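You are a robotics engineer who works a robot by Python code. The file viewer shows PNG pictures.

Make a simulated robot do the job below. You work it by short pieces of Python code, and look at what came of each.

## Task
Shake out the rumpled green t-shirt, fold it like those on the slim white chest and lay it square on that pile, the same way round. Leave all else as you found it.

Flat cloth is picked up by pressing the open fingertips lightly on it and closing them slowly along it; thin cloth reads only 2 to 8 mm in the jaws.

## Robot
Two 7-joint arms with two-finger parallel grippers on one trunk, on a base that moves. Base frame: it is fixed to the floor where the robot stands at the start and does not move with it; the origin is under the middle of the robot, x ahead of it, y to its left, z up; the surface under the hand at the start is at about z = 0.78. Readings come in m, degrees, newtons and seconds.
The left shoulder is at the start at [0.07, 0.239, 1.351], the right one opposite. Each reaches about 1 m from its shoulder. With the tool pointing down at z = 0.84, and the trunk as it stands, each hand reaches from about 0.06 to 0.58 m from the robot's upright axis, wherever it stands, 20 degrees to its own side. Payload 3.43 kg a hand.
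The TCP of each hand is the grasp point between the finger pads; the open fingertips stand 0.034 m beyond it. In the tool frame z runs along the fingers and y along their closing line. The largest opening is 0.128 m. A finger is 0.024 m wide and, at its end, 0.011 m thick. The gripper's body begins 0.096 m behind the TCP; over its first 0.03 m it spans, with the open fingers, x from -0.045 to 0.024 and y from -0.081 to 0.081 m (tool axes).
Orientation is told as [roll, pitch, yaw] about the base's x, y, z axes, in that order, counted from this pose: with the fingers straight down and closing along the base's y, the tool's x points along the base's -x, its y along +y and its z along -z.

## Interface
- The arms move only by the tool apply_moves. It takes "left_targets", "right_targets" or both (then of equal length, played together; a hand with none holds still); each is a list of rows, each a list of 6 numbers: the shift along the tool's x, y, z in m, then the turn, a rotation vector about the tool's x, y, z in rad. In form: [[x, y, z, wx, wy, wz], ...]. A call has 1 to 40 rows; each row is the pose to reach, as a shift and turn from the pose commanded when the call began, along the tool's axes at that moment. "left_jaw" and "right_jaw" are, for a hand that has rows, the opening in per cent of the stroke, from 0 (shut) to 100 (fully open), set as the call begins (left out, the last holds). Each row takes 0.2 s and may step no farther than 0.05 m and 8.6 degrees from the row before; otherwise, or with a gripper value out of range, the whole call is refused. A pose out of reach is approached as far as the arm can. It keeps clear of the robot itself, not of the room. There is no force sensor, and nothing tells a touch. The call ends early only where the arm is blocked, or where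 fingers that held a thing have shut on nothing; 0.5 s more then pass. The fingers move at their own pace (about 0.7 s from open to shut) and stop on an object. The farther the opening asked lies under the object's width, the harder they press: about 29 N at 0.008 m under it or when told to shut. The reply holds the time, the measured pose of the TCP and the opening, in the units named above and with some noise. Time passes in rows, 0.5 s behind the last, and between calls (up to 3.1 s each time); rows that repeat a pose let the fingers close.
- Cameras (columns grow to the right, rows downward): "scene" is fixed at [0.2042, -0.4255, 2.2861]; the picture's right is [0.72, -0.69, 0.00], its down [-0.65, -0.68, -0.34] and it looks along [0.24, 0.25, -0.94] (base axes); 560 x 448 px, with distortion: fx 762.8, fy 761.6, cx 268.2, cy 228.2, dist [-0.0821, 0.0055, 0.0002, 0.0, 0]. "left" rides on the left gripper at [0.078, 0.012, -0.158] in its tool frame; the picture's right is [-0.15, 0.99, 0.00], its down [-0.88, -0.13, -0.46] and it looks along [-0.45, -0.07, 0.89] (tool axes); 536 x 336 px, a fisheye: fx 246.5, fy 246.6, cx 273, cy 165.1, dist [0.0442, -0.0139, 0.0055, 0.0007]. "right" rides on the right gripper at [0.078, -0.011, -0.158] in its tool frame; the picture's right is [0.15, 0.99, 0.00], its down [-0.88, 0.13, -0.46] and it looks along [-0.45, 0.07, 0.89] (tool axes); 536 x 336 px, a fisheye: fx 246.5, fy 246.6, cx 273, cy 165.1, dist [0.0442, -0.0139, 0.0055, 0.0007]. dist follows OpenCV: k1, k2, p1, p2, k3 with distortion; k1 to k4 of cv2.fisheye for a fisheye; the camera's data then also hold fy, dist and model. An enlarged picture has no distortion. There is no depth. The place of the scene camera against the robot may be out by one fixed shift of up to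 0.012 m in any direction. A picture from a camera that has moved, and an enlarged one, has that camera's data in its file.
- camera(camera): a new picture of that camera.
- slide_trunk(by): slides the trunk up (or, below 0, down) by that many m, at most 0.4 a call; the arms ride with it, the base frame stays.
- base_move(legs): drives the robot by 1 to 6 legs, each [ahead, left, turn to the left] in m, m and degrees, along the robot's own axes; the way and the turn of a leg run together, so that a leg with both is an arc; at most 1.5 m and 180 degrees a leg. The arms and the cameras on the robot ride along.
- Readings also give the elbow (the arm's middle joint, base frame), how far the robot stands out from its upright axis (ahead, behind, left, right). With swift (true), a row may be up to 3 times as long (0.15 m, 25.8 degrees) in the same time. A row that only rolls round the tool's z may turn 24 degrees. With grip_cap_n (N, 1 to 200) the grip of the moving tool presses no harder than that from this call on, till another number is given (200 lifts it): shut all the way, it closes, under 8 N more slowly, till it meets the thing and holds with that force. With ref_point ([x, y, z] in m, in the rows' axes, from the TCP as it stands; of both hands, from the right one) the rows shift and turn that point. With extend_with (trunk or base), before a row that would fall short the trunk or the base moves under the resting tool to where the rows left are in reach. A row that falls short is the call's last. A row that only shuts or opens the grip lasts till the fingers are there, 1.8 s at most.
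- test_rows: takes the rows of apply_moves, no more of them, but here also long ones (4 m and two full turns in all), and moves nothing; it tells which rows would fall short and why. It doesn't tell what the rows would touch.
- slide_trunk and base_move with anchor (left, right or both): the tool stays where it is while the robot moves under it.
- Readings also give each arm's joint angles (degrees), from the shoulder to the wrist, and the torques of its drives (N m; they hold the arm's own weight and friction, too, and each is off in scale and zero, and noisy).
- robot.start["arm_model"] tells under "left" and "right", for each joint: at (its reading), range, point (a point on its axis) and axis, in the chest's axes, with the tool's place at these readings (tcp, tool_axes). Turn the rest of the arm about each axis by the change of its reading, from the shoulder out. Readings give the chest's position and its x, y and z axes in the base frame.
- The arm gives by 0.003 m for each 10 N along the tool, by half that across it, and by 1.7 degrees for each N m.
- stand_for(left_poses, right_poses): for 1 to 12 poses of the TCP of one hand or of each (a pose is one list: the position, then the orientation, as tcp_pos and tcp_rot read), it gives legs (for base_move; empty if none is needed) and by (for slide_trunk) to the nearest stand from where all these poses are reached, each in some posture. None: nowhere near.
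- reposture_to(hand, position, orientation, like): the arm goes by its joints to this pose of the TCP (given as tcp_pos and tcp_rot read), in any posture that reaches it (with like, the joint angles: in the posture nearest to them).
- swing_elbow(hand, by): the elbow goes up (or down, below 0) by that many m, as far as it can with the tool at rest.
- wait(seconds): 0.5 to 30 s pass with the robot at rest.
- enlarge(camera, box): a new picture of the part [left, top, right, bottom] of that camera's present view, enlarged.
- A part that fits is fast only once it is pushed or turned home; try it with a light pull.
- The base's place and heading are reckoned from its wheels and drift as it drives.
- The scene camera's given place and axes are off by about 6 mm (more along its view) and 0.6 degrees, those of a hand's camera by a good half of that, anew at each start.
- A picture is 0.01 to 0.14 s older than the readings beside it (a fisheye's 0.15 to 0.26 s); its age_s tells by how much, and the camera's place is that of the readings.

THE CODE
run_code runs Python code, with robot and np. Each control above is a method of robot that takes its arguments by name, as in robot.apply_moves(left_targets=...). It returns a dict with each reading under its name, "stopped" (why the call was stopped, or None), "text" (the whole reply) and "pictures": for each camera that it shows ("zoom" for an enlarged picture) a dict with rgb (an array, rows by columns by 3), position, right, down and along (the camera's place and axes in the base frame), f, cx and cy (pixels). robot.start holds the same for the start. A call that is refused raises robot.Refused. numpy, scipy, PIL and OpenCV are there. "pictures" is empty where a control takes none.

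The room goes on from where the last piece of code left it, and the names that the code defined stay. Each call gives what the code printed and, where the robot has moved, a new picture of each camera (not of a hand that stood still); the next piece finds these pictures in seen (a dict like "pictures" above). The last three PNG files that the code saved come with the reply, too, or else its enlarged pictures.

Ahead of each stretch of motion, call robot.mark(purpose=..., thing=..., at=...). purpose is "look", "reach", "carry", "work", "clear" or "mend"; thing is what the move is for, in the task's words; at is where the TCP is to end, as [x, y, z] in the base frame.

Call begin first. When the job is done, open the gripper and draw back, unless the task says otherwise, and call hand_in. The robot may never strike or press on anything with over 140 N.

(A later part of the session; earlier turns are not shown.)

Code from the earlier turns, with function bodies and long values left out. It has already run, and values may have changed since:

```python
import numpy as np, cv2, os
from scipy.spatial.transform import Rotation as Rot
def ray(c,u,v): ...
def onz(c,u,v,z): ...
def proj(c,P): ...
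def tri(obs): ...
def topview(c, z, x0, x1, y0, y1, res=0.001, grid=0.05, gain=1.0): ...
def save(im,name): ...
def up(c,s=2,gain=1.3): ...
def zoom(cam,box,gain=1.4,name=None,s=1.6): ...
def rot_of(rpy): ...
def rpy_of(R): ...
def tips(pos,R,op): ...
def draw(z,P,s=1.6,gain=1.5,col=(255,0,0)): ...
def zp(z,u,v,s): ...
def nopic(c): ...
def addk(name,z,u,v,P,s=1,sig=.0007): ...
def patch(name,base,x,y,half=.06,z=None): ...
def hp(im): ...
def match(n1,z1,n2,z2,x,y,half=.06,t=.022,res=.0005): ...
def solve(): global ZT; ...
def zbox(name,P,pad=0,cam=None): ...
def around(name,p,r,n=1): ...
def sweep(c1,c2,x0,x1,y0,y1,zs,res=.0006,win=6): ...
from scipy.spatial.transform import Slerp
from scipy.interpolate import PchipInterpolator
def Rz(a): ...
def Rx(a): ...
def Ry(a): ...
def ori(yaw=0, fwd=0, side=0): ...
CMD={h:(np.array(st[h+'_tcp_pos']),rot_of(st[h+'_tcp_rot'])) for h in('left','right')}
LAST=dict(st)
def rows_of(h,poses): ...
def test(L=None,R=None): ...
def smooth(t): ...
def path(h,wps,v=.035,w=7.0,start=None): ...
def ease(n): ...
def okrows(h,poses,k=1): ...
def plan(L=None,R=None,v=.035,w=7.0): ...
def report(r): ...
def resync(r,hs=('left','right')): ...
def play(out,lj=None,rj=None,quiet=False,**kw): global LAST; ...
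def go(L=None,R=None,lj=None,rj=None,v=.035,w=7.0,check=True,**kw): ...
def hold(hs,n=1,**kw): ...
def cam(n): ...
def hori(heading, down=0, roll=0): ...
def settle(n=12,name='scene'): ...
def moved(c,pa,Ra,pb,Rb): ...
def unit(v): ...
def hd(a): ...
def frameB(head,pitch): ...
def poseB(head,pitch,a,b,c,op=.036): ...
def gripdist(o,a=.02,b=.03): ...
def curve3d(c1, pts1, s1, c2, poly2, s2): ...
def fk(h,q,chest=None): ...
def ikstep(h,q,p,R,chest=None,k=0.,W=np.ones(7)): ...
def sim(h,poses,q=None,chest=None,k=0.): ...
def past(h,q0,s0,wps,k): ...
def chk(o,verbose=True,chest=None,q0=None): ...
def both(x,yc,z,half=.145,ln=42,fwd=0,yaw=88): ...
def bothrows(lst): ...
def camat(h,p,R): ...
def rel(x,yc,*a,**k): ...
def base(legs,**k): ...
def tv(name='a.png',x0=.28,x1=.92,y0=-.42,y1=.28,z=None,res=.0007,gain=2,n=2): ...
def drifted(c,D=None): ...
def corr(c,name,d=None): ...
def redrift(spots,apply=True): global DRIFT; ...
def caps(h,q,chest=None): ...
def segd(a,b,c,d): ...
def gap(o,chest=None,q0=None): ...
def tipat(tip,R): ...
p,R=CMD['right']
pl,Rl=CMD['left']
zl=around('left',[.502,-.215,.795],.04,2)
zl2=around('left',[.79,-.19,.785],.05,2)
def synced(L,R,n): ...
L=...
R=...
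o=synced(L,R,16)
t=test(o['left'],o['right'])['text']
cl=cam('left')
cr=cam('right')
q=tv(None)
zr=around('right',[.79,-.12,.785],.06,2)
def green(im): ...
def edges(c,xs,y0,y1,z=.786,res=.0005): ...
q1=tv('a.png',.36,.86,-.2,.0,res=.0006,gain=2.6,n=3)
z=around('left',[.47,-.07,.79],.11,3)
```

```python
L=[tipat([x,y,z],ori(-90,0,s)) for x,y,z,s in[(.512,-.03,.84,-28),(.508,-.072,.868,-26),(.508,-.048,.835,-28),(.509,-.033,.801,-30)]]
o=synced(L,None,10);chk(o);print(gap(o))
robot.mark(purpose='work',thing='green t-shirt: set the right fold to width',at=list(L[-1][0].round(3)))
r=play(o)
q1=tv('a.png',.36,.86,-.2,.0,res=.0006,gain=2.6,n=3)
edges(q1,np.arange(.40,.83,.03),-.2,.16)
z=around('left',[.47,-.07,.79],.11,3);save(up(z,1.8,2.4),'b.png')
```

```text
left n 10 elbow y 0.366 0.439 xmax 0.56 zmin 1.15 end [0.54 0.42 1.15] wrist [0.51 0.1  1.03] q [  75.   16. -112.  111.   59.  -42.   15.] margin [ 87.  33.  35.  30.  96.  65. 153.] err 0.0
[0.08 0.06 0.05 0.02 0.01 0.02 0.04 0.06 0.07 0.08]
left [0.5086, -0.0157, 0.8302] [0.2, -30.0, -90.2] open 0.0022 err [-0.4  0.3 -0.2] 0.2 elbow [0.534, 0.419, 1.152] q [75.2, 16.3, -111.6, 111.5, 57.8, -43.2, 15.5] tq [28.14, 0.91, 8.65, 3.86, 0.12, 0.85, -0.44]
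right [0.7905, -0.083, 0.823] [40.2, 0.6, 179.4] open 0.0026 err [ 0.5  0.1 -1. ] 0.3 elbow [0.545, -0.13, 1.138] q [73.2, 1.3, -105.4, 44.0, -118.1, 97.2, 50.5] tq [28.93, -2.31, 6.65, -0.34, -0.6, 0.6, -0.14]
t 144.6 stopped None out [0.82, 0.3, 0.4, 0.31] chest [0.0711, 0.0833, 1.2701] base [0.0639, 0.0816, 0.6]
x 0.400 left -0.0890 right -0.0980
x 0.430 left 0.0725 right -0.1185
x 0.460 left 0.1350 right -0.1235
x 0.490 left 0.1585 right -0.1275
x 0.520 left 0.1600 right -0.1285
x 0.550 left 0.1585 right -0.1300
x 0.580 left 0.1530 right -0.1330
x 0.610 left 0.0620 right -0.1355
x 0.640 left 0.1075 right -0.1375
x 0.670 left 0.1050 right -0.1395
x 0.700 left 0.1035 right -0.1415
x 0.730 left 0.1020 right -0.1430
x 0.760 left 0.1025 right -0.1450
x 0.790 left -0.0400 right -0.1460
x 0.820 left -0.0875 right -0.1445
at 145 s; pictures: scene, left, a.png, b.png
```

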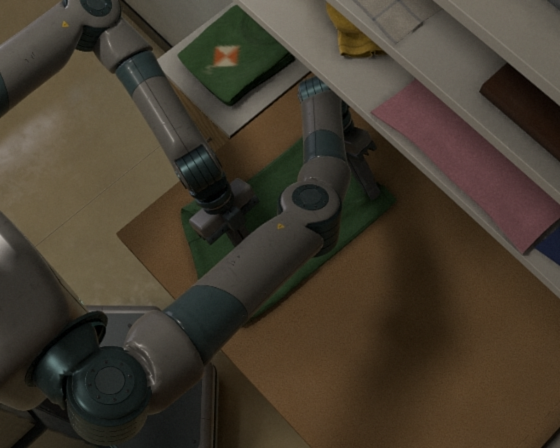

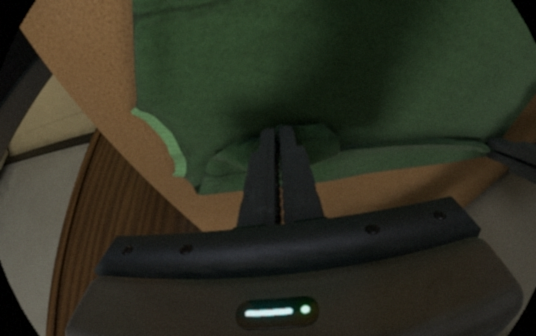

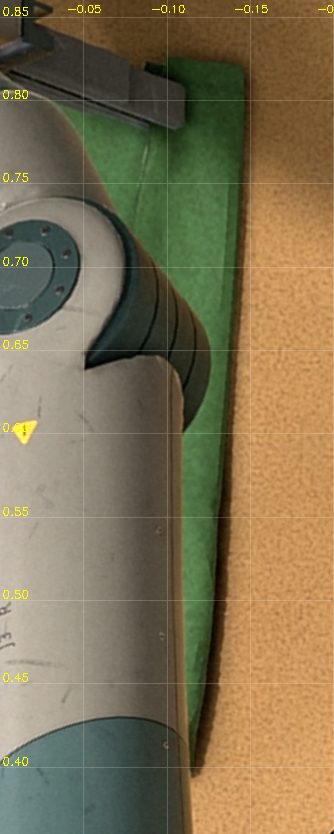

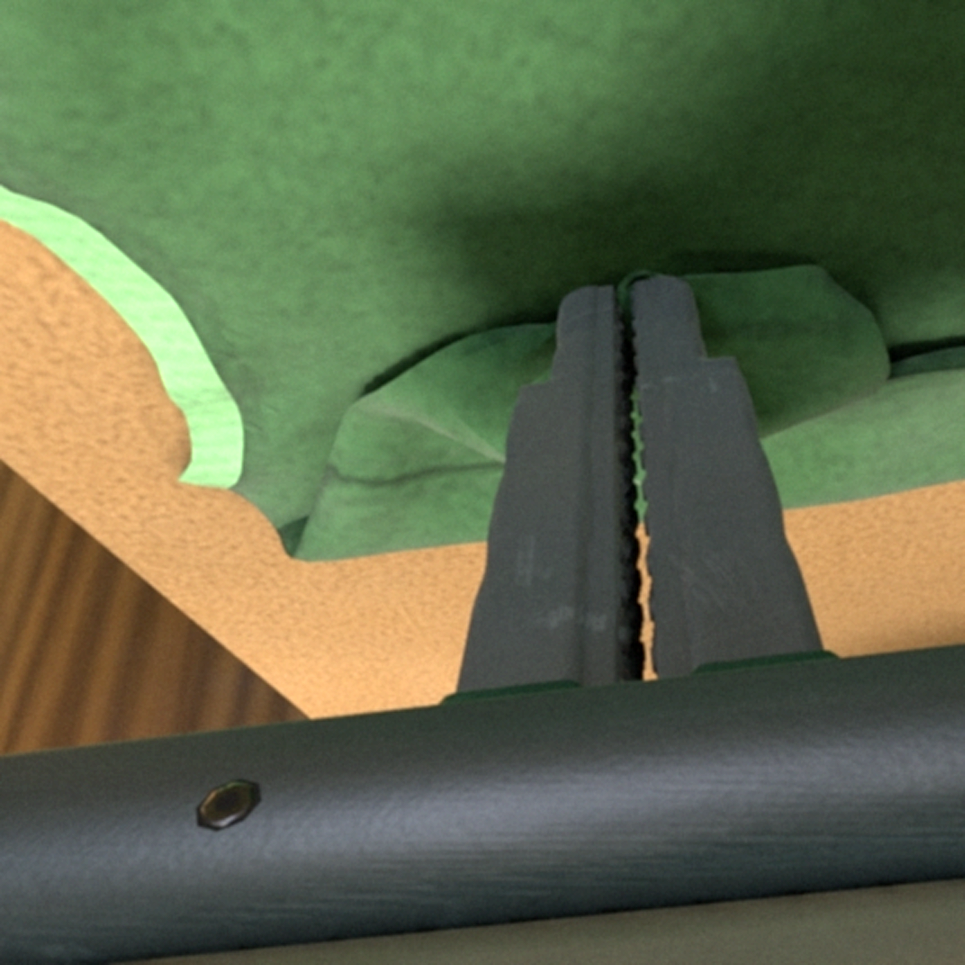

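```python
def run(o,mingap=.03,**k):
    chk(o);g=gap(o);print('gap',g.min());assert g.min()>=mingap
    t=test(o.get('left'),o.get('right'))['text'];assert 'every' in t,t
    return play(o,**k)
p,R=CMD['right']
robot.mark(purpose='clear',thing='right side of the green t-shirt',at=list((p+[0,.05,.06]).round(3)))
r=play({'right':[(p+[0,.006,.001],R),(p+[0,.010,.002],R)]},quiet=True)
r=hold(['left','right'],1,lj=.022,rj=.016,quiet=True)
pl,Rl=CMD['left'];p,R=CMD['right']
Lh=ori(-90,0,3);Rh=ori(-181,0,-3)
o=plan(L=[(pl+[0,.02,.035],Rl),tipat([.505,.07,.86],ori(-90,0,-12)),tipat([.503,.127,.835],Lh)],
       R=[(p+[0,.032,.025],R),tipat([.795,.02,.84],ori(-181,0,-18)),tipat([.803,.091,.815],Rh)],v=.02,w=5)
robot.mark(purpose='reach',thing='left side of the green t-shirt (hem end and cuff)',at=[.803,.091,.815])
r=run(o)
q1=tv('a.png',.34,.88,-.2,.2,gain=2.4,n=2)
zl=around('left',[.502,.125,.795],.05,3);zr=around('right',[.805,.1,.785],.05,3)
save(np.hstack([draw(zl,[[.498,.1195,.8041],[.5115,.1233,.8029]],1.5,2),draw(zr,[[.834,.105,.782]],1.5,2)]),'b.png')
```

```text
left n 10 elbow y 0.408 0.439 xmax 0.56 zmin 1.16 end [0.56 0.41 1.26] wrist [0.5  0.11 1.1 ] q [  91.   15. -120.  118.   77.  -67.   16.] margin [ 79.  38.  27.  24.  87.  48. 156.] err 0.0
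right n 10 elbow y -0.12 -0.093 xmax 0.55 zmin 1.14 end [ 0.55 -0.1   1.15] wrist [0.8  0.1  1.08] q [  73.   -2.  -87.   41. -106.   82.   46.] margin [ 94.  19.  42.  37.  46.  16. 122.] err 0.0
gap 0.06
left [0.5023, 0.1259, 0.8691] [0.0, 2.9, -89.8] open 0.0226 err [-0.7  0.7  0.1] 0.2 elbow [0.554, 0.407, 1.265] q [91.7, 14.5, -120.2, 119.2, 76.6, -66.3, 17.0] tq [28.98, 0.59, 7.04, 2.42, 0.21, 0.03, -0.65]
right [0.8037, 0.0941, 0.8477] [3.3, 0.2, 179.0] open 0.0155 err [ 0.7  1.3 -1.3] 0.3 elbow [0.548, -0.112, 1.151] q [73.9, -1.0, -87.6, 44.4, -105.8, 82.5, 48.1] tq [28.97, -2.25, 7.84, 1.99, -0.22, -0.01, -0.09]
t 148.8 stopped None out [0.84, 0.3, 0.4, 0.3] chest [0.0711, 0.0836, 1.2682] base [0.0639, 0.0816, 0.6]
at 149 s; pictures: scene, right, left, a.png, b.png
```

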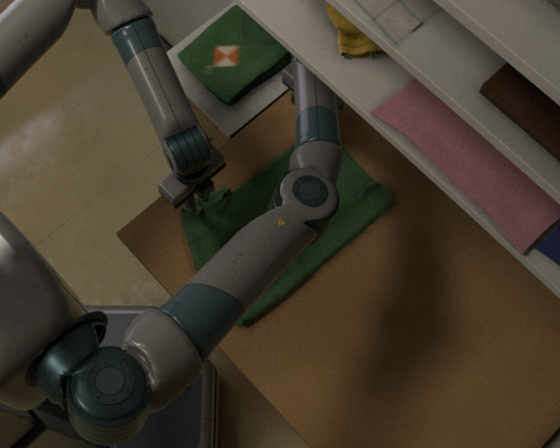

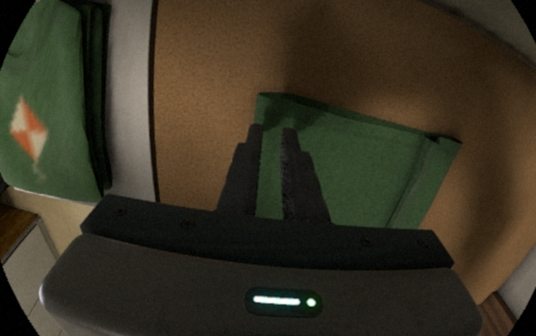

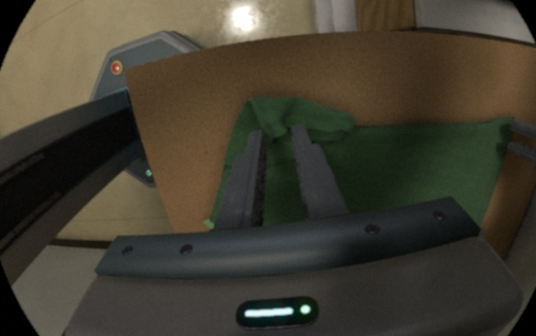

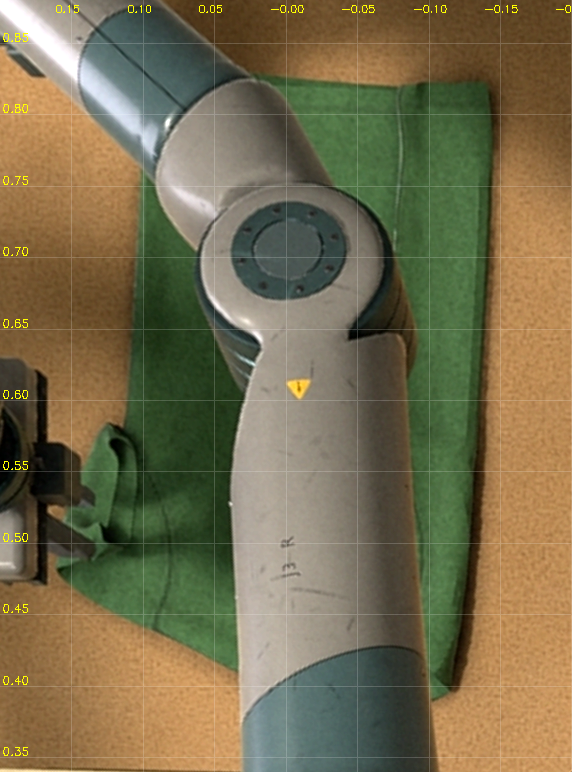

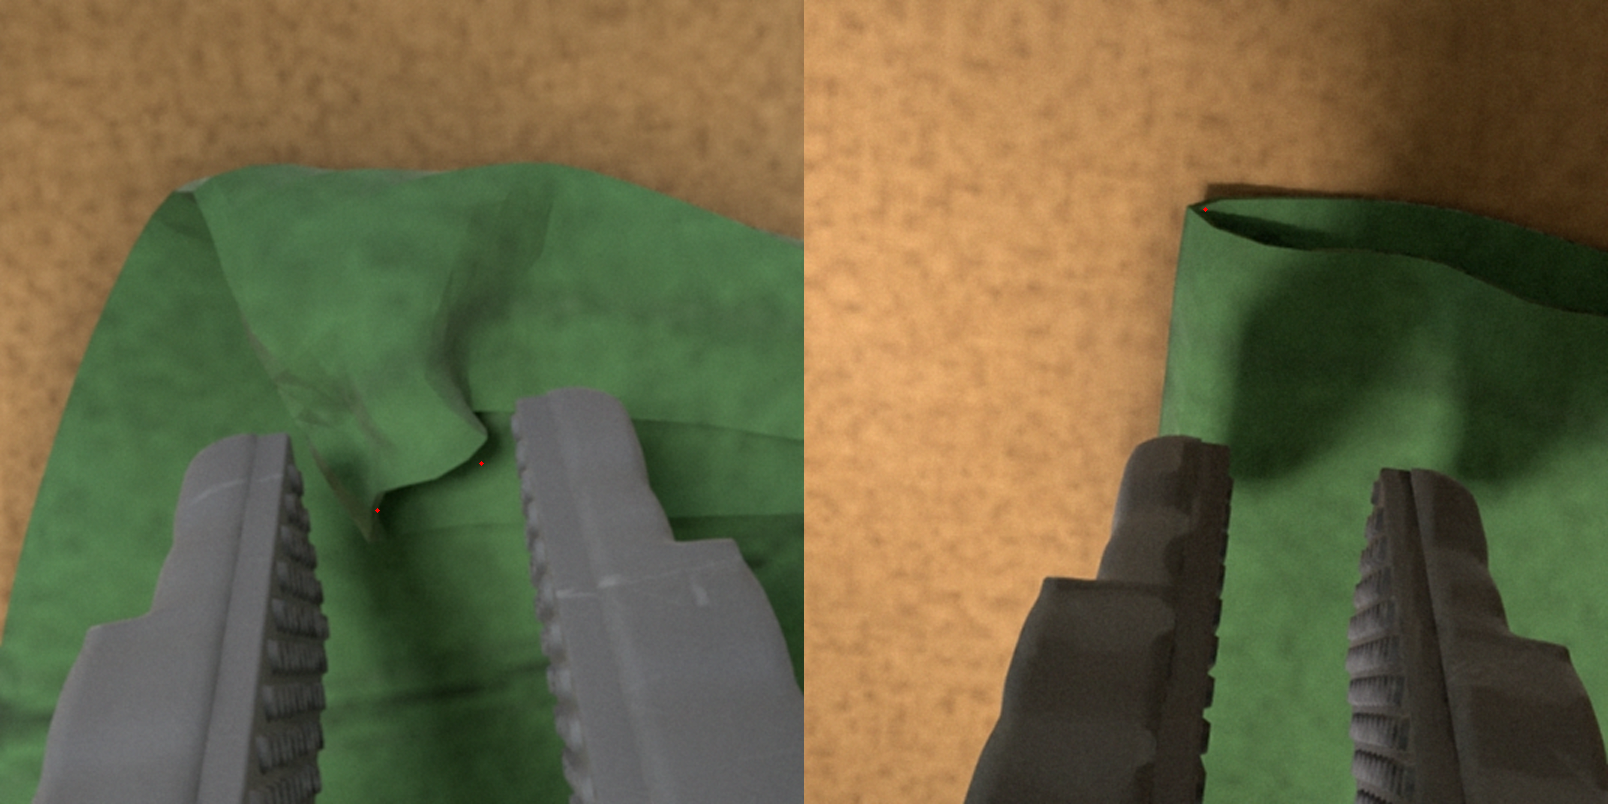

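```python
resync(LAST)
sm=onz(zr,(1164-804)/1.5,410/1.5,.784);print(sm,onz(zr,(1188-804)/1.5,207/1.5,.784))
ys=sm[1]
o=plan(L=[tipat([.5035,.129,.81],Lh),tipat([.5035,.129,.7895],Lh)],R=[tipat([.804,ys-.011,.797],Rh),tipat([.804,ys-.011,.7797],Rh)],v=.012)
r=run(o,lj=.036,rj=.034)
p,R=CMD['right'];pl,Rl=CMD['left']
e=LAST['right_tcp_pos'][2]-p[2];print('press',e)
zl=around('left',[.502,.125,.795],.04,1);zr=around('right',[.805,.09,.785],.04,1);a=np.hstack([up(zl,1.1,2),up(zr,1.1,2)])
assert .0005<e<.004
o={'right':[(p+[0,-d,0],R) for d in(.005,.010,.013,.013)],'left':[(pl,Rl)]*4}
r=play(o,lj=0,rj=0,grip_cap_n=6)
zl=around('left',[.502,.125,.795],.04,2);zr=around('right',[.805,.08,.785],.04,2)
save(np.vstack([a,np.hstack([up(zl,1.1,2),up(zr,1.1,2)])]),'b.png')
```

```text
[0.80901713 0.10757122 0.784     ] [0.83440317 0.10705714 0.784     ]
left n 4 elbow y 0.402 0.407 xmax 0.56 zmin 1.23 end [0.56 0.4  1.23] wrist [0.5  0.11 1.06] q [  87.   14. -123.  115.   72.  -64.   16.] margin [ 79.  37.  24.  26.  88.  49. 156.] err 0.0
right n 4 elbow y -0.096 -0.078 xmax 0.54 zmin 1.13 end [ 0.54 -0.08  1.13] wrist [0.8  0.11 1.05] q [  71.   -6.  -88.   34. -106.   79.   42.] margin [ 97.  17.  59.  32.  58.  34. 127.] err 0.0
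gap 0.06
left [0.5035, 0.1264, 0.8229] [0.0, 2.9, -89.8] open 0.0366 err [ 0.  -0.8 -0.6] 0.2 elbow [0.553, 0.403, 1.228] q [86.9, 13.8, -122.4, 115.4, 72.1, -64.8, 16.5] tq [27.73, 1.53, 6.88, 3.4, 0.17, 0.31, -0.43]
right [0.804, 0.0976, 0.8153] [2.7, 0.0, 179.0] open 0.0337 err [ 0.  -0.8  1.6] 0.3 elbow [0.541, -0.0941, 1.135] q [71.5, -3.3, -88.0, 38.5, -106.2, 79.3, 45.1] tq [26.18, -3.03, 5.7, 1.27, -0.08, 0.11, -0.14]
t 150.2 stopped None out [0.84, 0.3, 0.39, 0.3] chest [0.0705, 0.0836, 1.2683] base [0.0639, 0.0816, 0.6]
press 0.0016465958183446983
left [0.5036, 0.1265, 0.8228] [0.1, 3.1, -90.2] open 0.0174 err [ 0.1 -0.7 -0.7] 0.2 elbow [0.553, 0.402, 1.228] q [86.9, 13.7, -122.5, 115.4, 72.0, -64.9, 16.2] tq [27.24, 1.57, 7.65, 2.72, 0.23, 0.24, -0.47]
right [0.8042, 0.0842, 0.8157] [3.0, 0.0, 179.0] open 0.0141 err [ 0.2 -1.2  2. ] 0.1 elbow [0.543, -0.108, 1.134] q [71.6, -1.5, -88.2, 40.8, -106.3, 79.6, 45.5] tq [25.73, -2.8, 5.91, 1.96, -0.02, -0.16, -0.14]
t 151.7 stopped None out [0.84, 0.3, 0.39, 0.3] chest [0.0702, 0.0833, 1.2682] base [0.0639, 0.0816, 0.6]
at 152 s; pictures: scene, right, left, b.png
```

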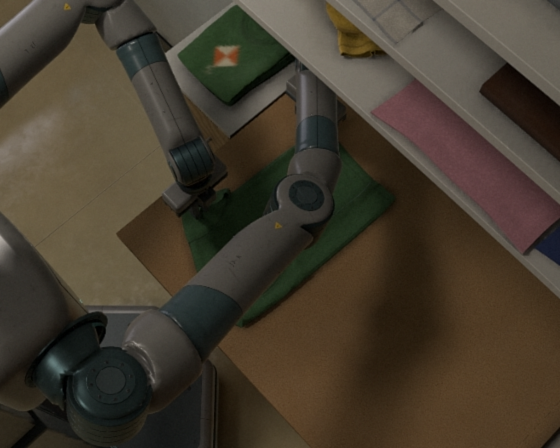

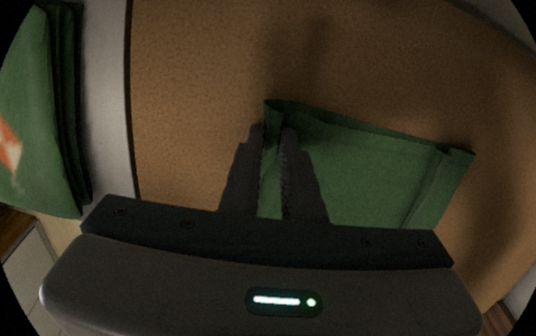

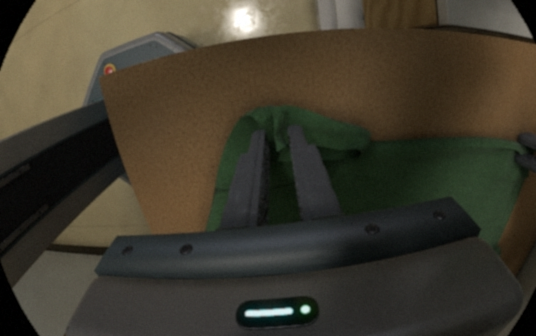

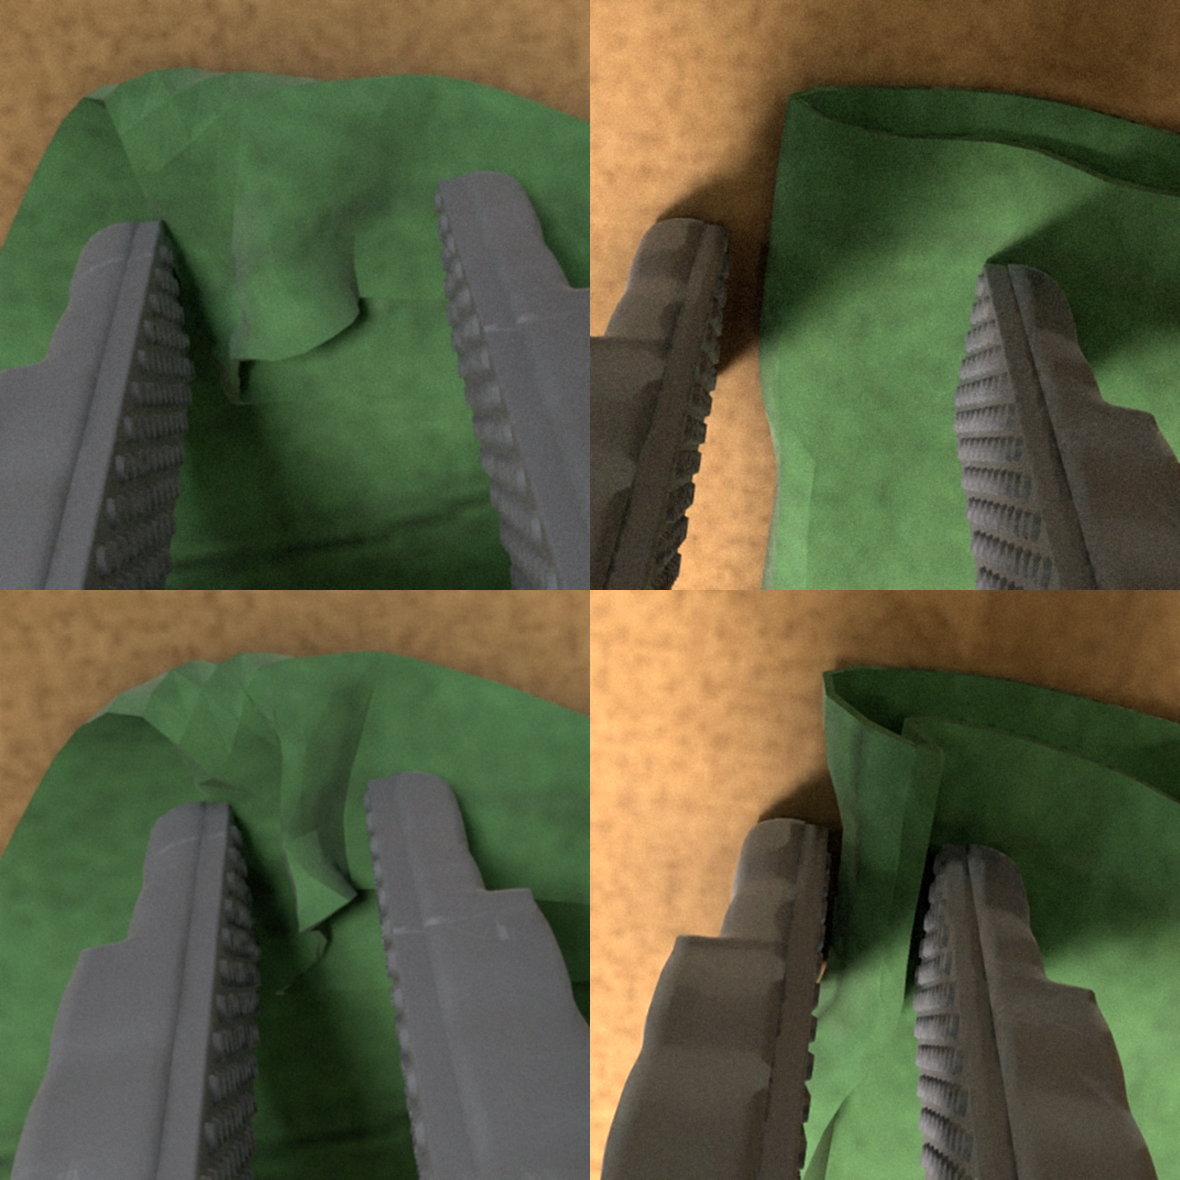

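```python
r=hold(['left','right'],2,lj=0,rj=0,grip_cap_n=15)
zl=around('left',[.502,.125,.795],.04,2);zr=around('right',[.805,.08,.785],.04,2)
save(np.hstack([up(zl,1.2,2),up(zr,1.2,2)]),'b.png')
```

```text
left [0.5034, 0.1266, 0.8232] [-0.1, 3.0, -90.1] open 0.0026 err [-0.1 -0.6 -0.3] 0.1 elbow [0.553, 0.403, 1.229] q [86.9, 13.8, -122.4, 115.5, 72.2, -64.9, 16.1] tq [28.62, 1.08, 6.88, 3.03, 0.23, 0.16, -0.48]
right [0.8045, 0.0842, 0.8162] [2.9, 0.2, 179.0] open 0.003 err [ 0.5 -1.2  2.5] 0.2 elbow [0.543, -0.111, 1.135] q [71.6, -1.1, -88.2, 41.5, -106.4, 79.5, 45.9] tq [25.13, -2.64, 6.24, 1.79, 0.09, 0.07, -0.18]
t 153.4 stopped None out [0.84, 0.3, 0.39, 0.3] chest [0.0707, 0.0833, 1.2682] base [0.0639, 0.0816, 0.6]
at 153 s; pictures: scene, right, left, b.png
```

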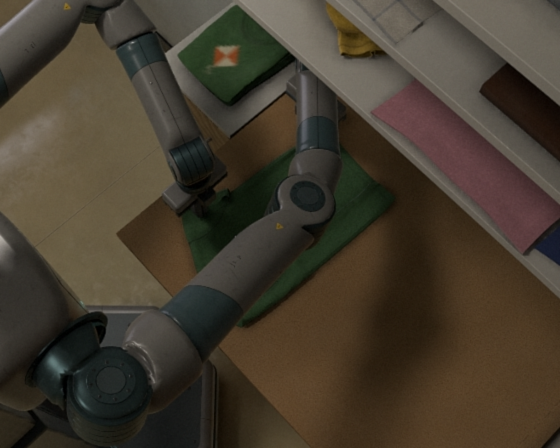

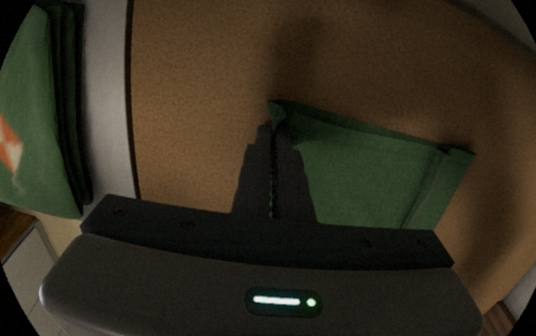

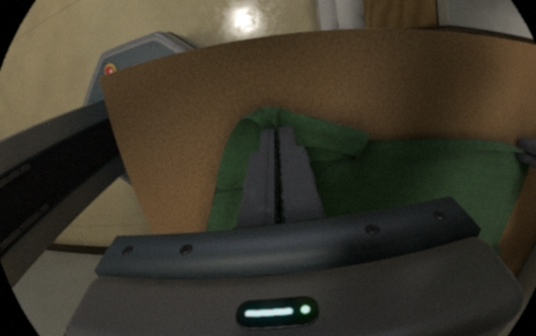

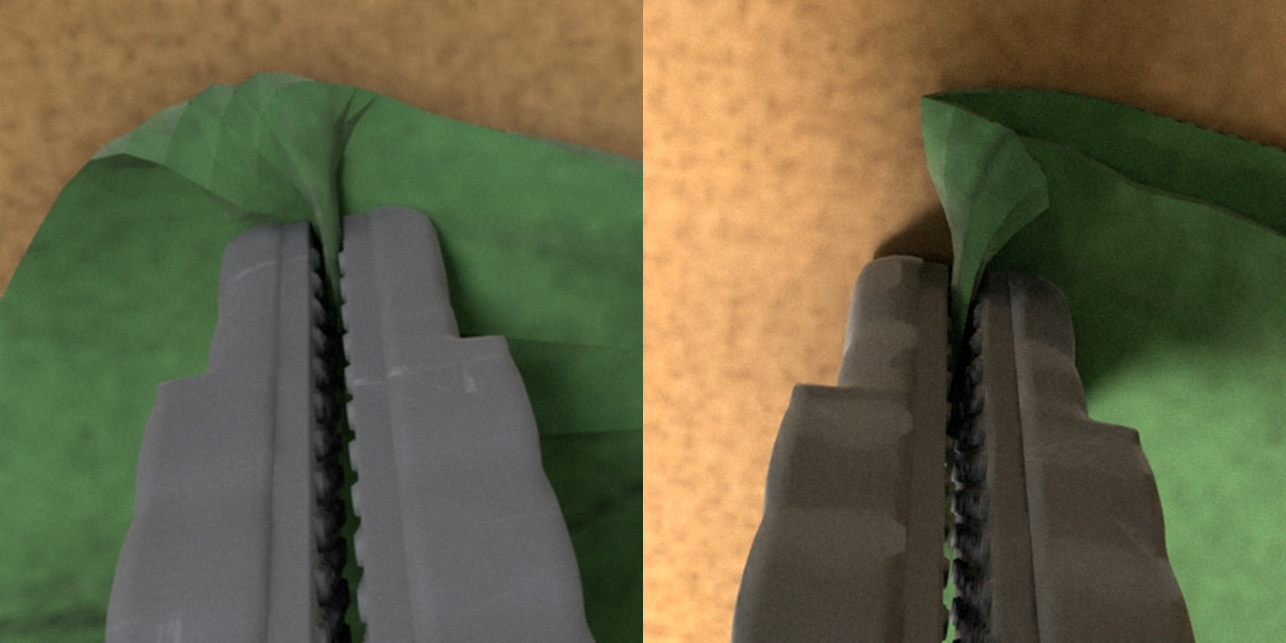

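```python
L=[tipat([x,y,z],ori(-90,0,s)) for x,y,z,s in[(.505,.118,.835,0),(.508,.066,.868,-6),(.511,.005,.855,-12),(.513,-.042,.806,-14)]]
R=[tipat([x,y,z],ori(-181,0,s)) for x,y,z,s in[(.804,.072,.806,4),(.803,.046,.822,17),(.802,.015,.817,30),(.801,-.006,.799,40)]]
o=synced(L,R,15)
robot.mark(purpose='work',thing='green t-shirt: fold the left side in',at=list(R[-1][0].round(3)))
r=run(o)
cl=cam('left');cr=cam('right');q=tv(None,.34,.88,-.2,.17)
save(np.hstack([topview(c,.786,.34,.88,-.2,.15,.0007,.05,g) for c,g in((q,2.2),(cl,2),(cr,2))]),'a.png')
print('scene');edges(q,np.arange(.40,.83,.03),-.2,.16)
print('left');edges(cl,np.arange(.40,.83,.03),-.2,.16)
```

```text
left n 15 elbow y 0.332 0.417 xmax 0.56 zmin 1.2 end [0.56 0.33 1.2 ] wrist [0.51 0.02 1.07] q [  82.    5. -114.  105.   71.  -55.   16.] margin [ 78.  28.  25.  25.  86.  50. 155.] err 0.0
right n 15 elbow y -0.295 -0.104 xmax 0.54 zmin 1.07 end [ 0.49 -0.3   1.07] wrist [ 0.8  -0.18  1.01] q [ 59.  23. -65.  52. -81.  67.  15.] margin [ 98.  21.  59.  37.  58.  36. 127.] err 0.0
gap 0.08
left [0.5129, -0.0343, 0.8382] [0.0, -13.9, -90.1] open 0.0026 err [-0.1 -0.5 -0.8] 0.1 elbow [0.557, 0.331, 1.201] q [82.6, 4.5, -114.3, 105.4, 70.8, -55.1, 16.8] tq [28.36, -0.37, 8.24, 2.36, 0.16, 0.5, -0.54]
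right [0.8007, -0.0292, 0.8248] [-40.2, -0.6, 179.2] open 0.0026 err [-0.3 -1.3 -0.2] 0.2 elbow [0.488, -0.305, 1.071] q [58.3, 24.9, -64.9, 55.6, -80.6, 66.5, 16.9] tq [27.27, 3.28, 8.78, 4.35, 0.44, -0.24, -0.14]
t 157.8 stopped None out [0.83, 0.3, 0.32, 0.48] chest [0.071, 0.0818, 1.2695] base [0.0639, 0.0816, 0.6]
scene
x 0.400 left 0.0220 right -0.1145
x 0.430 left 0.0670 right -0.1185
x 0.460 left 0.0695 right -0.1235
x 0.490 left 0.0175 right -0.1275
x 0.520 left -0.0490 right -0.1290
x 0.550 left 0.1105 right -0.1305
x 0.580 left 0.1025 right -0.1340
x 0.610 left 0.0850 right -0.1355
x 0.640 left 0.0525 right -0.1370
x 0.670 left 0.0510 right -0.1390
x 0.700 left 0.0445 right -0.1405
x 0.730 left 0.0395 right -0.1420
x 0.760 left 0.0400 right -0.1430
x 0.790 left 0.0390 right -0.1440
x 0.820 left 0.0385 right -0.1065
left
x 0.400 left 0.0195 right -0.1115
x 0.430 left 0.0620 right -0.1260
x 0.460 left 0.0680 right -0.1850
x 0.490 left 0.0650 right -0.0635
x 0.520 left 0.0615 right -0.1830
x 0.550 left 0.0570 right -0.1840
x 0.580 left 0.0530 right -0.1330
x 0.610 left 0.0510 right -0.1320
x 0.640 left 0.0510 right -0.1330
x 0.670 left 0.0485 right -0.1345
x 0.700 left 0.0430 right -0.1360
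x 0.730 left 0.0420 right -0.1370
x 0.760 left 0.0745 right -0.1365
x 0.790 left 0.0735 right -0.1395
x 0.820 left 0.0055 right -0.1440
at 158 s; pictures: scene, right, left, a.png
```

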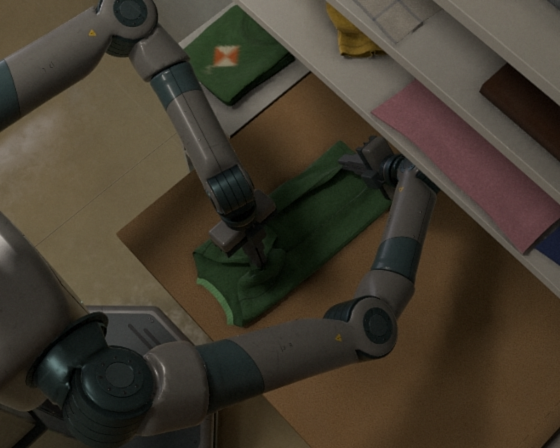

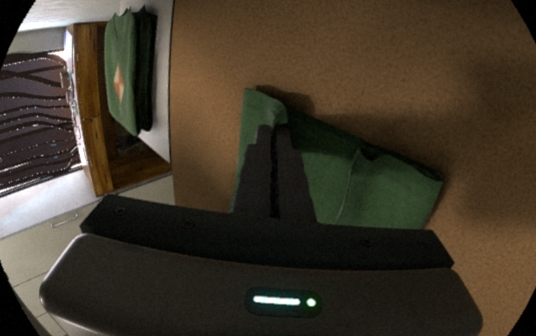

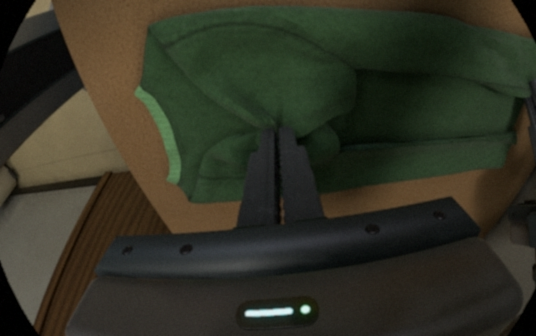

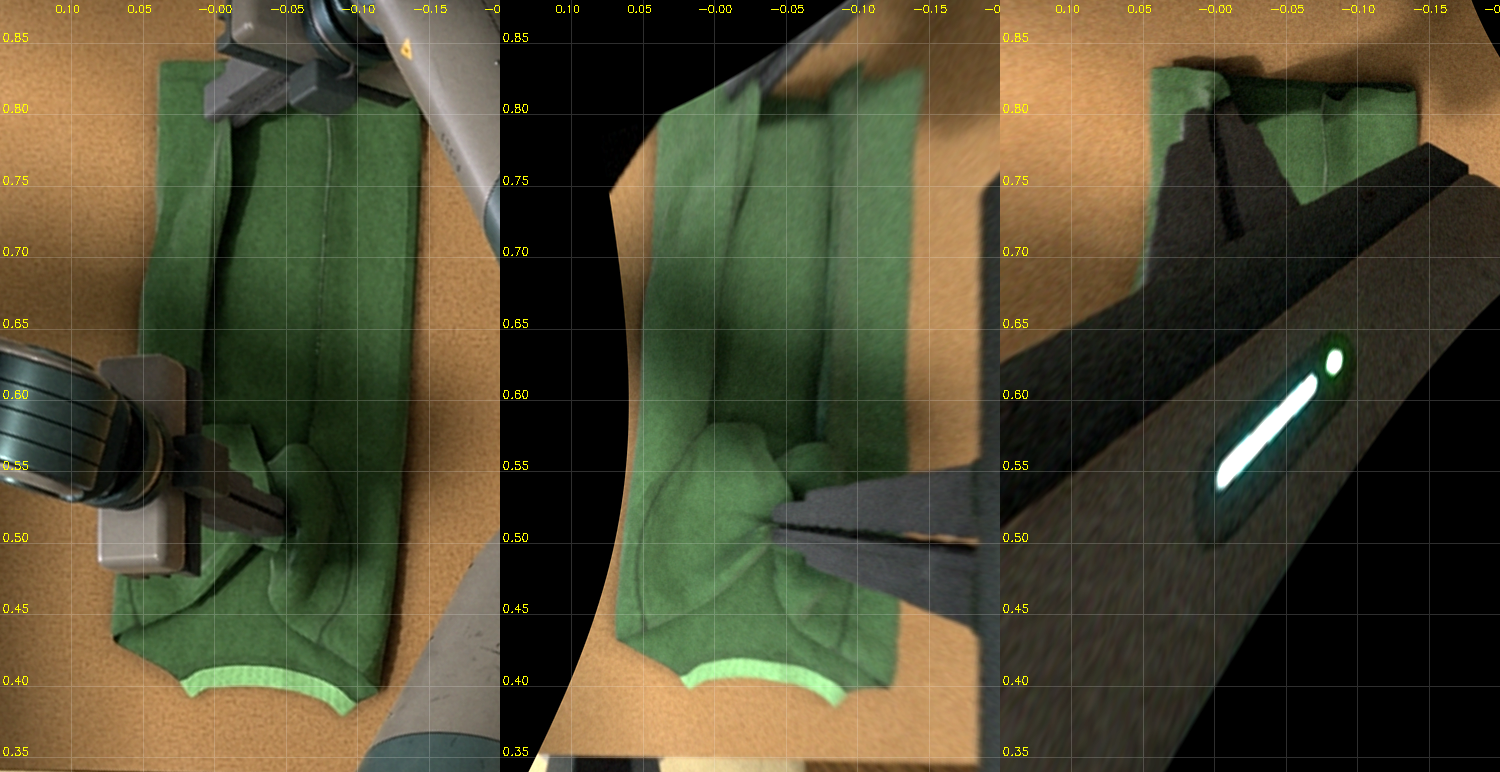

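```python
L=[tipat([.512,-.058,.812],ori(-90,0,-14)),tipat([.511,-.071,.807],ori(-90,0,-14))]
R=[tipat([.801,-.012,.80],ori(-181,0,40)),tipat([.801,-.016,.799],ori(-181,0,40))]
o=synced(L,R,4);r=run(o)
cl=cam('left');q=tv(None,.34,.88,-.2,.17)
save(np.hstack([topview(c,.786,.34,.88,-.2,.15,.0007,.05,g) for c,g in((q,2.2),(cl,2))]),'a.png')
print('scene');edges(q,np.arange(.40,.83,.03),-.2,.16)
print('left');edges(cl,np.arange(.43,.75,.03),-.2,.16)
```

```text
left n 4 elbow y 0.303 0.326 xmax 0.56 zmin 1.2 end [0.56 0.3  1.2 ] wrist [ 0.51 -0.01  1.07] q [  82.    1. -114.  102.   72.  -55.   17.] margin [ 87.  24.  33.  39.  92.  60. 155.] err 0.0
right n 4 elbow y -0.301 -0.297 xmax 0.49 zmin 1.07 end [ 0.49 -0.3   1.07] wrist [ 0.8  -0.19  1.01] q [ 59.  24. -65.  52. -80.  68.  15.] margin [111.  46.  82.  50.  84.  47. 157.] err 0.0
gap 0.13
left [0.5108, -0.0632, 0.8395] [0.0, -13.8, -90.1] open 0.0026 err [-0.2 -0.4 -0.5] 0.2 elbow [0.556, 0.304, 1.197] q [82.0, 0.9, -113.2, 102.3, 72.0, -56.0, 16.8] tq [27.29, -0.49, 8.73, 2.17, 0.1, 0.65, -0.43]
right [0.8005, -0.0389, 0.8245] [-40.3, -0.6, 179.2] open 0.0026 err [-0.5 -1.  -0.5] 0.3 elbow [0.486, -0.31, 1.071] q [58.2, 25.6, -64.6, 55.5, -80.3, 66.9, 16.1] tq [26.53, 2.63, 8.54, 4.92, 0.68, -0.24, -0.14]
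t 159.1 stopped None out [0.83, 0.3, 0.31, 0.48] chest [0.071, 0.0814, 1.2695] base [0.0639, 0.0816, 0.6]
scene
x 0.400 left 0.0220 right -0.1145
x 0.430 left 0.0575 right -0.1195
x 0.460 left 0.0575 right -0.1255
x 0.490 left 0.0550 right -0.1285
x 0.520 left -0.0780 right -0.1300
x 0.550 left 0.0705 right -0.1315
x 0.580 left 0.0730 right -0.1340
x 0.610 left 0.1225 right -0.1360
x 0.640 left 0.0445 right -0.1375
x 0.670 left 0.0425 right -0.1390
x 0.700 left 0.0405 right -0.1405
x 0.730 left 0.0390 right -0.1420
x 0.760 left 0.0370 right -0.1435
x 0.790 left 0.0355 right -0.1445
x 0.820 left 0.0345 right -0.1195
left
x 0.430 left 0.0550 right -0.1265
x 0.460 left 0.0540 right -0.1290
x 0.490 left 0.0455 right -0.0925
x 0.520 left 0.0395 right -0.0705
x 0.550 left 0.0355 right -0.1340
x 0.580 left 0.0335 right -0.1330
x 0.610 left 0.0335 right -0.1335
x 0.640 left 0.0350 right -0.1340
x 0.670 left 0.0375 right -0.1355
x 0.700 left 0.0410 right -0.1365
x 0.730 left 0.0375 right -0.1375
at 159 s; pictures: scene, right, left, a.png
```

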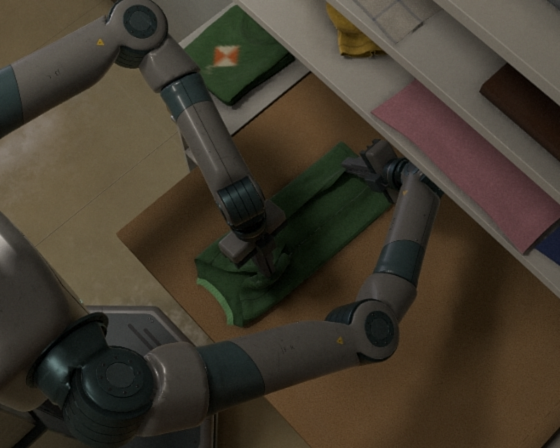

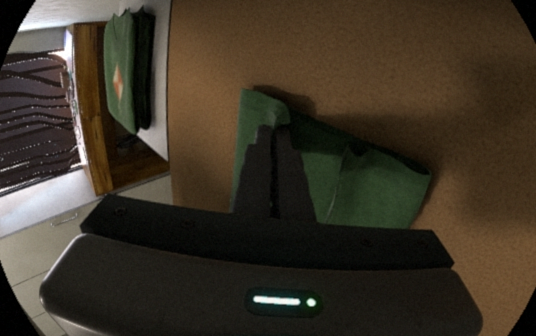

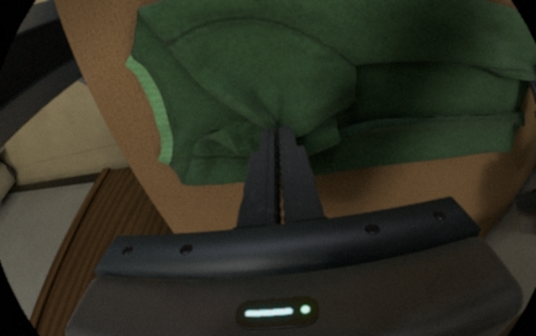

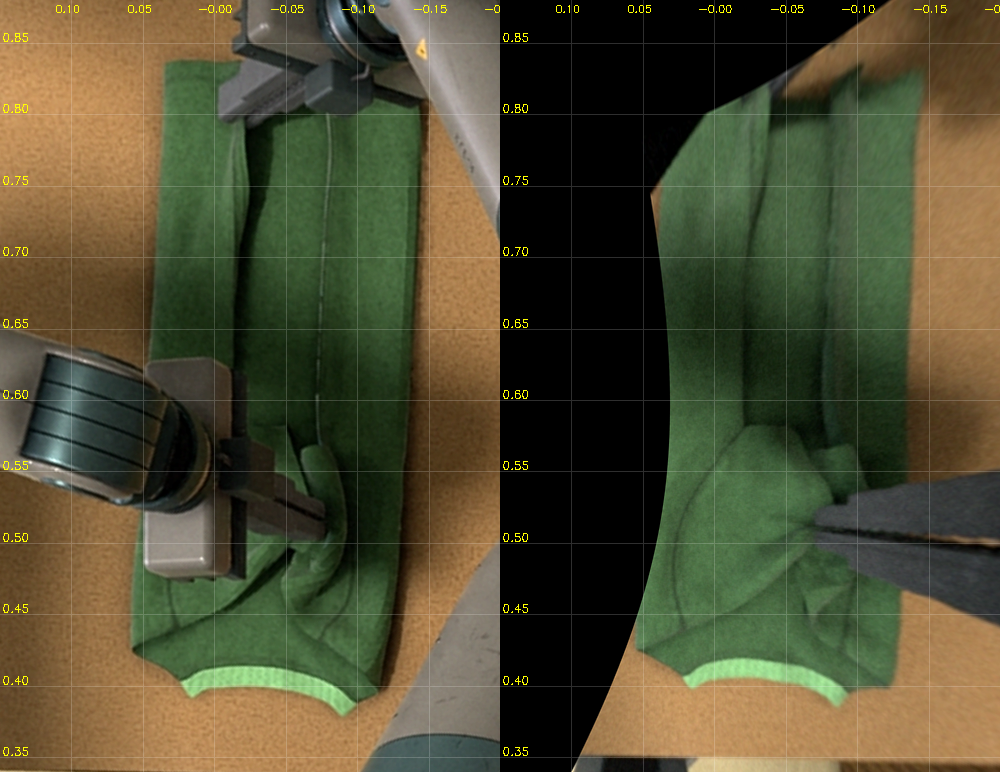

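```python
p,R=CMD['right']
robot.mark(purpose='clear',thing='left side of the green t-shirt',at=list((p+[0,-.04,.05]).round(3)))
r=hold(['left','right'],1,lj=.022,rj=.016,quiet=True)
pl,Rl=CMD['left'];p,R=CMD['right']
Lh=ori(-92,0,-10);Rh=ori(88,0,10)
o=plan(L=[(pl+[0,.005,.04],Rl),tipat([.66,0,.87],ori(-91,0,-16)),tipat([.815,.006,.83],Lh)],
       R=[(p+[0,-.030,.026],R),tipat([.80,-.11,.85],ori(-225,0,22)),tipat([.805,-.115,.83],Rh)],v=.025,w=7)
robot.mark(purpose='reach',thing='hem corners of the green t-shirt',at=[.805,-.115,.815])
chk(o);print(gap(o),test(o['left'],o['right'])['text'])
```

```text
left n 16 elbow y 0.242 0.38 xmax 0.56 zmin 1.18 end [0.55 0.24 1.18] wrist [0.82 0.05 1.1 ] q [  79.   -7. -104.   34.  103.  -68.  -54.] margin [ 83.  16.  35.  32.  61.  47. 118.] err 0.0
right n 16 elbow y -0.358 -0.311 xmax 0.51 zmin 1.08 end [ 0.51 -0.32  1.14] wrist [ 0.8  -0.16  1.1 ] q [ 70.  27. -79.  62. -98.  78. 125.] margin [100.  48.  68.  52.  66.  37.  47.] err 0.0
[0.14 0.15 0.16 0.15 0.15 0.14 0.13 0.12 0.11 0.1  0.09 0.08 0.08 0.07
 0.07 0.07] every row is in reach
at 160 s; pictures: scene, right, left
```

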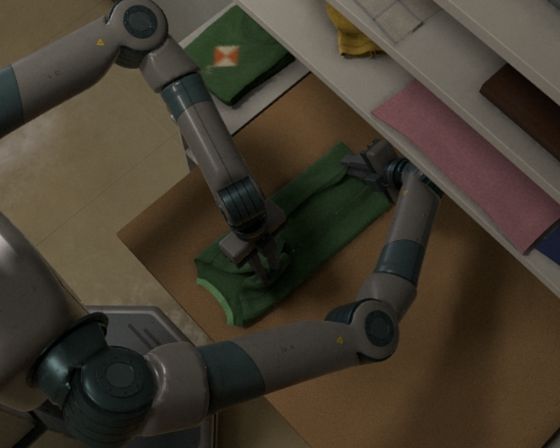

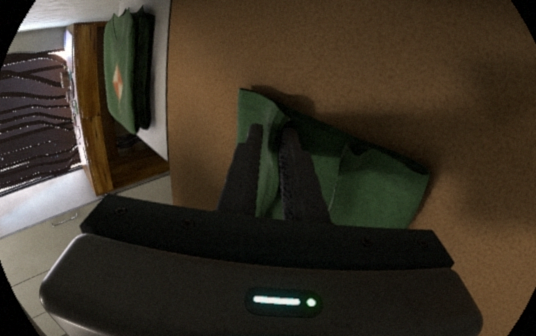

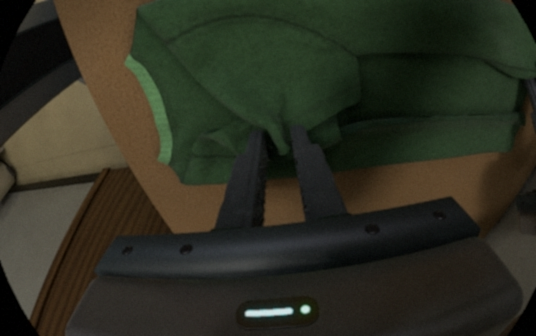

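```python
rest={h:o[h][5:] for h in o}
r=play({h:o[h][:5] for h in o})
zl=around('left',[.49,-.05,.79],.11,2);zs=around('scene',[.49,-.05,.79],.15,3)
save(up(zl,1.6,2.2),'b.png');save(up(zs,1.7,2.5),'a.png')
```

```text
left [0.552, -0.03, 0.8945] [0.0, -14.6, -90.7] open 0.0215 err [-0.4 -1.5 -0.9] 0.4 elbow [0.56, 0.349, 1.24] q [87.3, 7.0, -110.1, 103.9, 79.6, -56.4, 8.6] tq [29.32, 1.19, 8.85, 1.77, 0.06, 0.45, -0.37]
right [0.8007, -0.1037, 0.8713] [-30.9, -9.5, 161.5] open 0.0155 err [ 0.1 -1.4  0.1] 0.2 elbow [0.48, -0.361, 1.112] q [63.1, 33.1, -68.1, 64.4, -84.2, 70.1, 43.3] tq [26.65, 3.0, 9.69, 2.91, 0.39, -0.18, -0.16]
t 161.3 stopped None out [0.82, 0.3, 0.33, 0.53] chest [0.071, 0.0815, 1.2706] base [0.0639, 0.0816, 0.6]
at 161 s; pictures: scene, right, left, b.png, a.png
```

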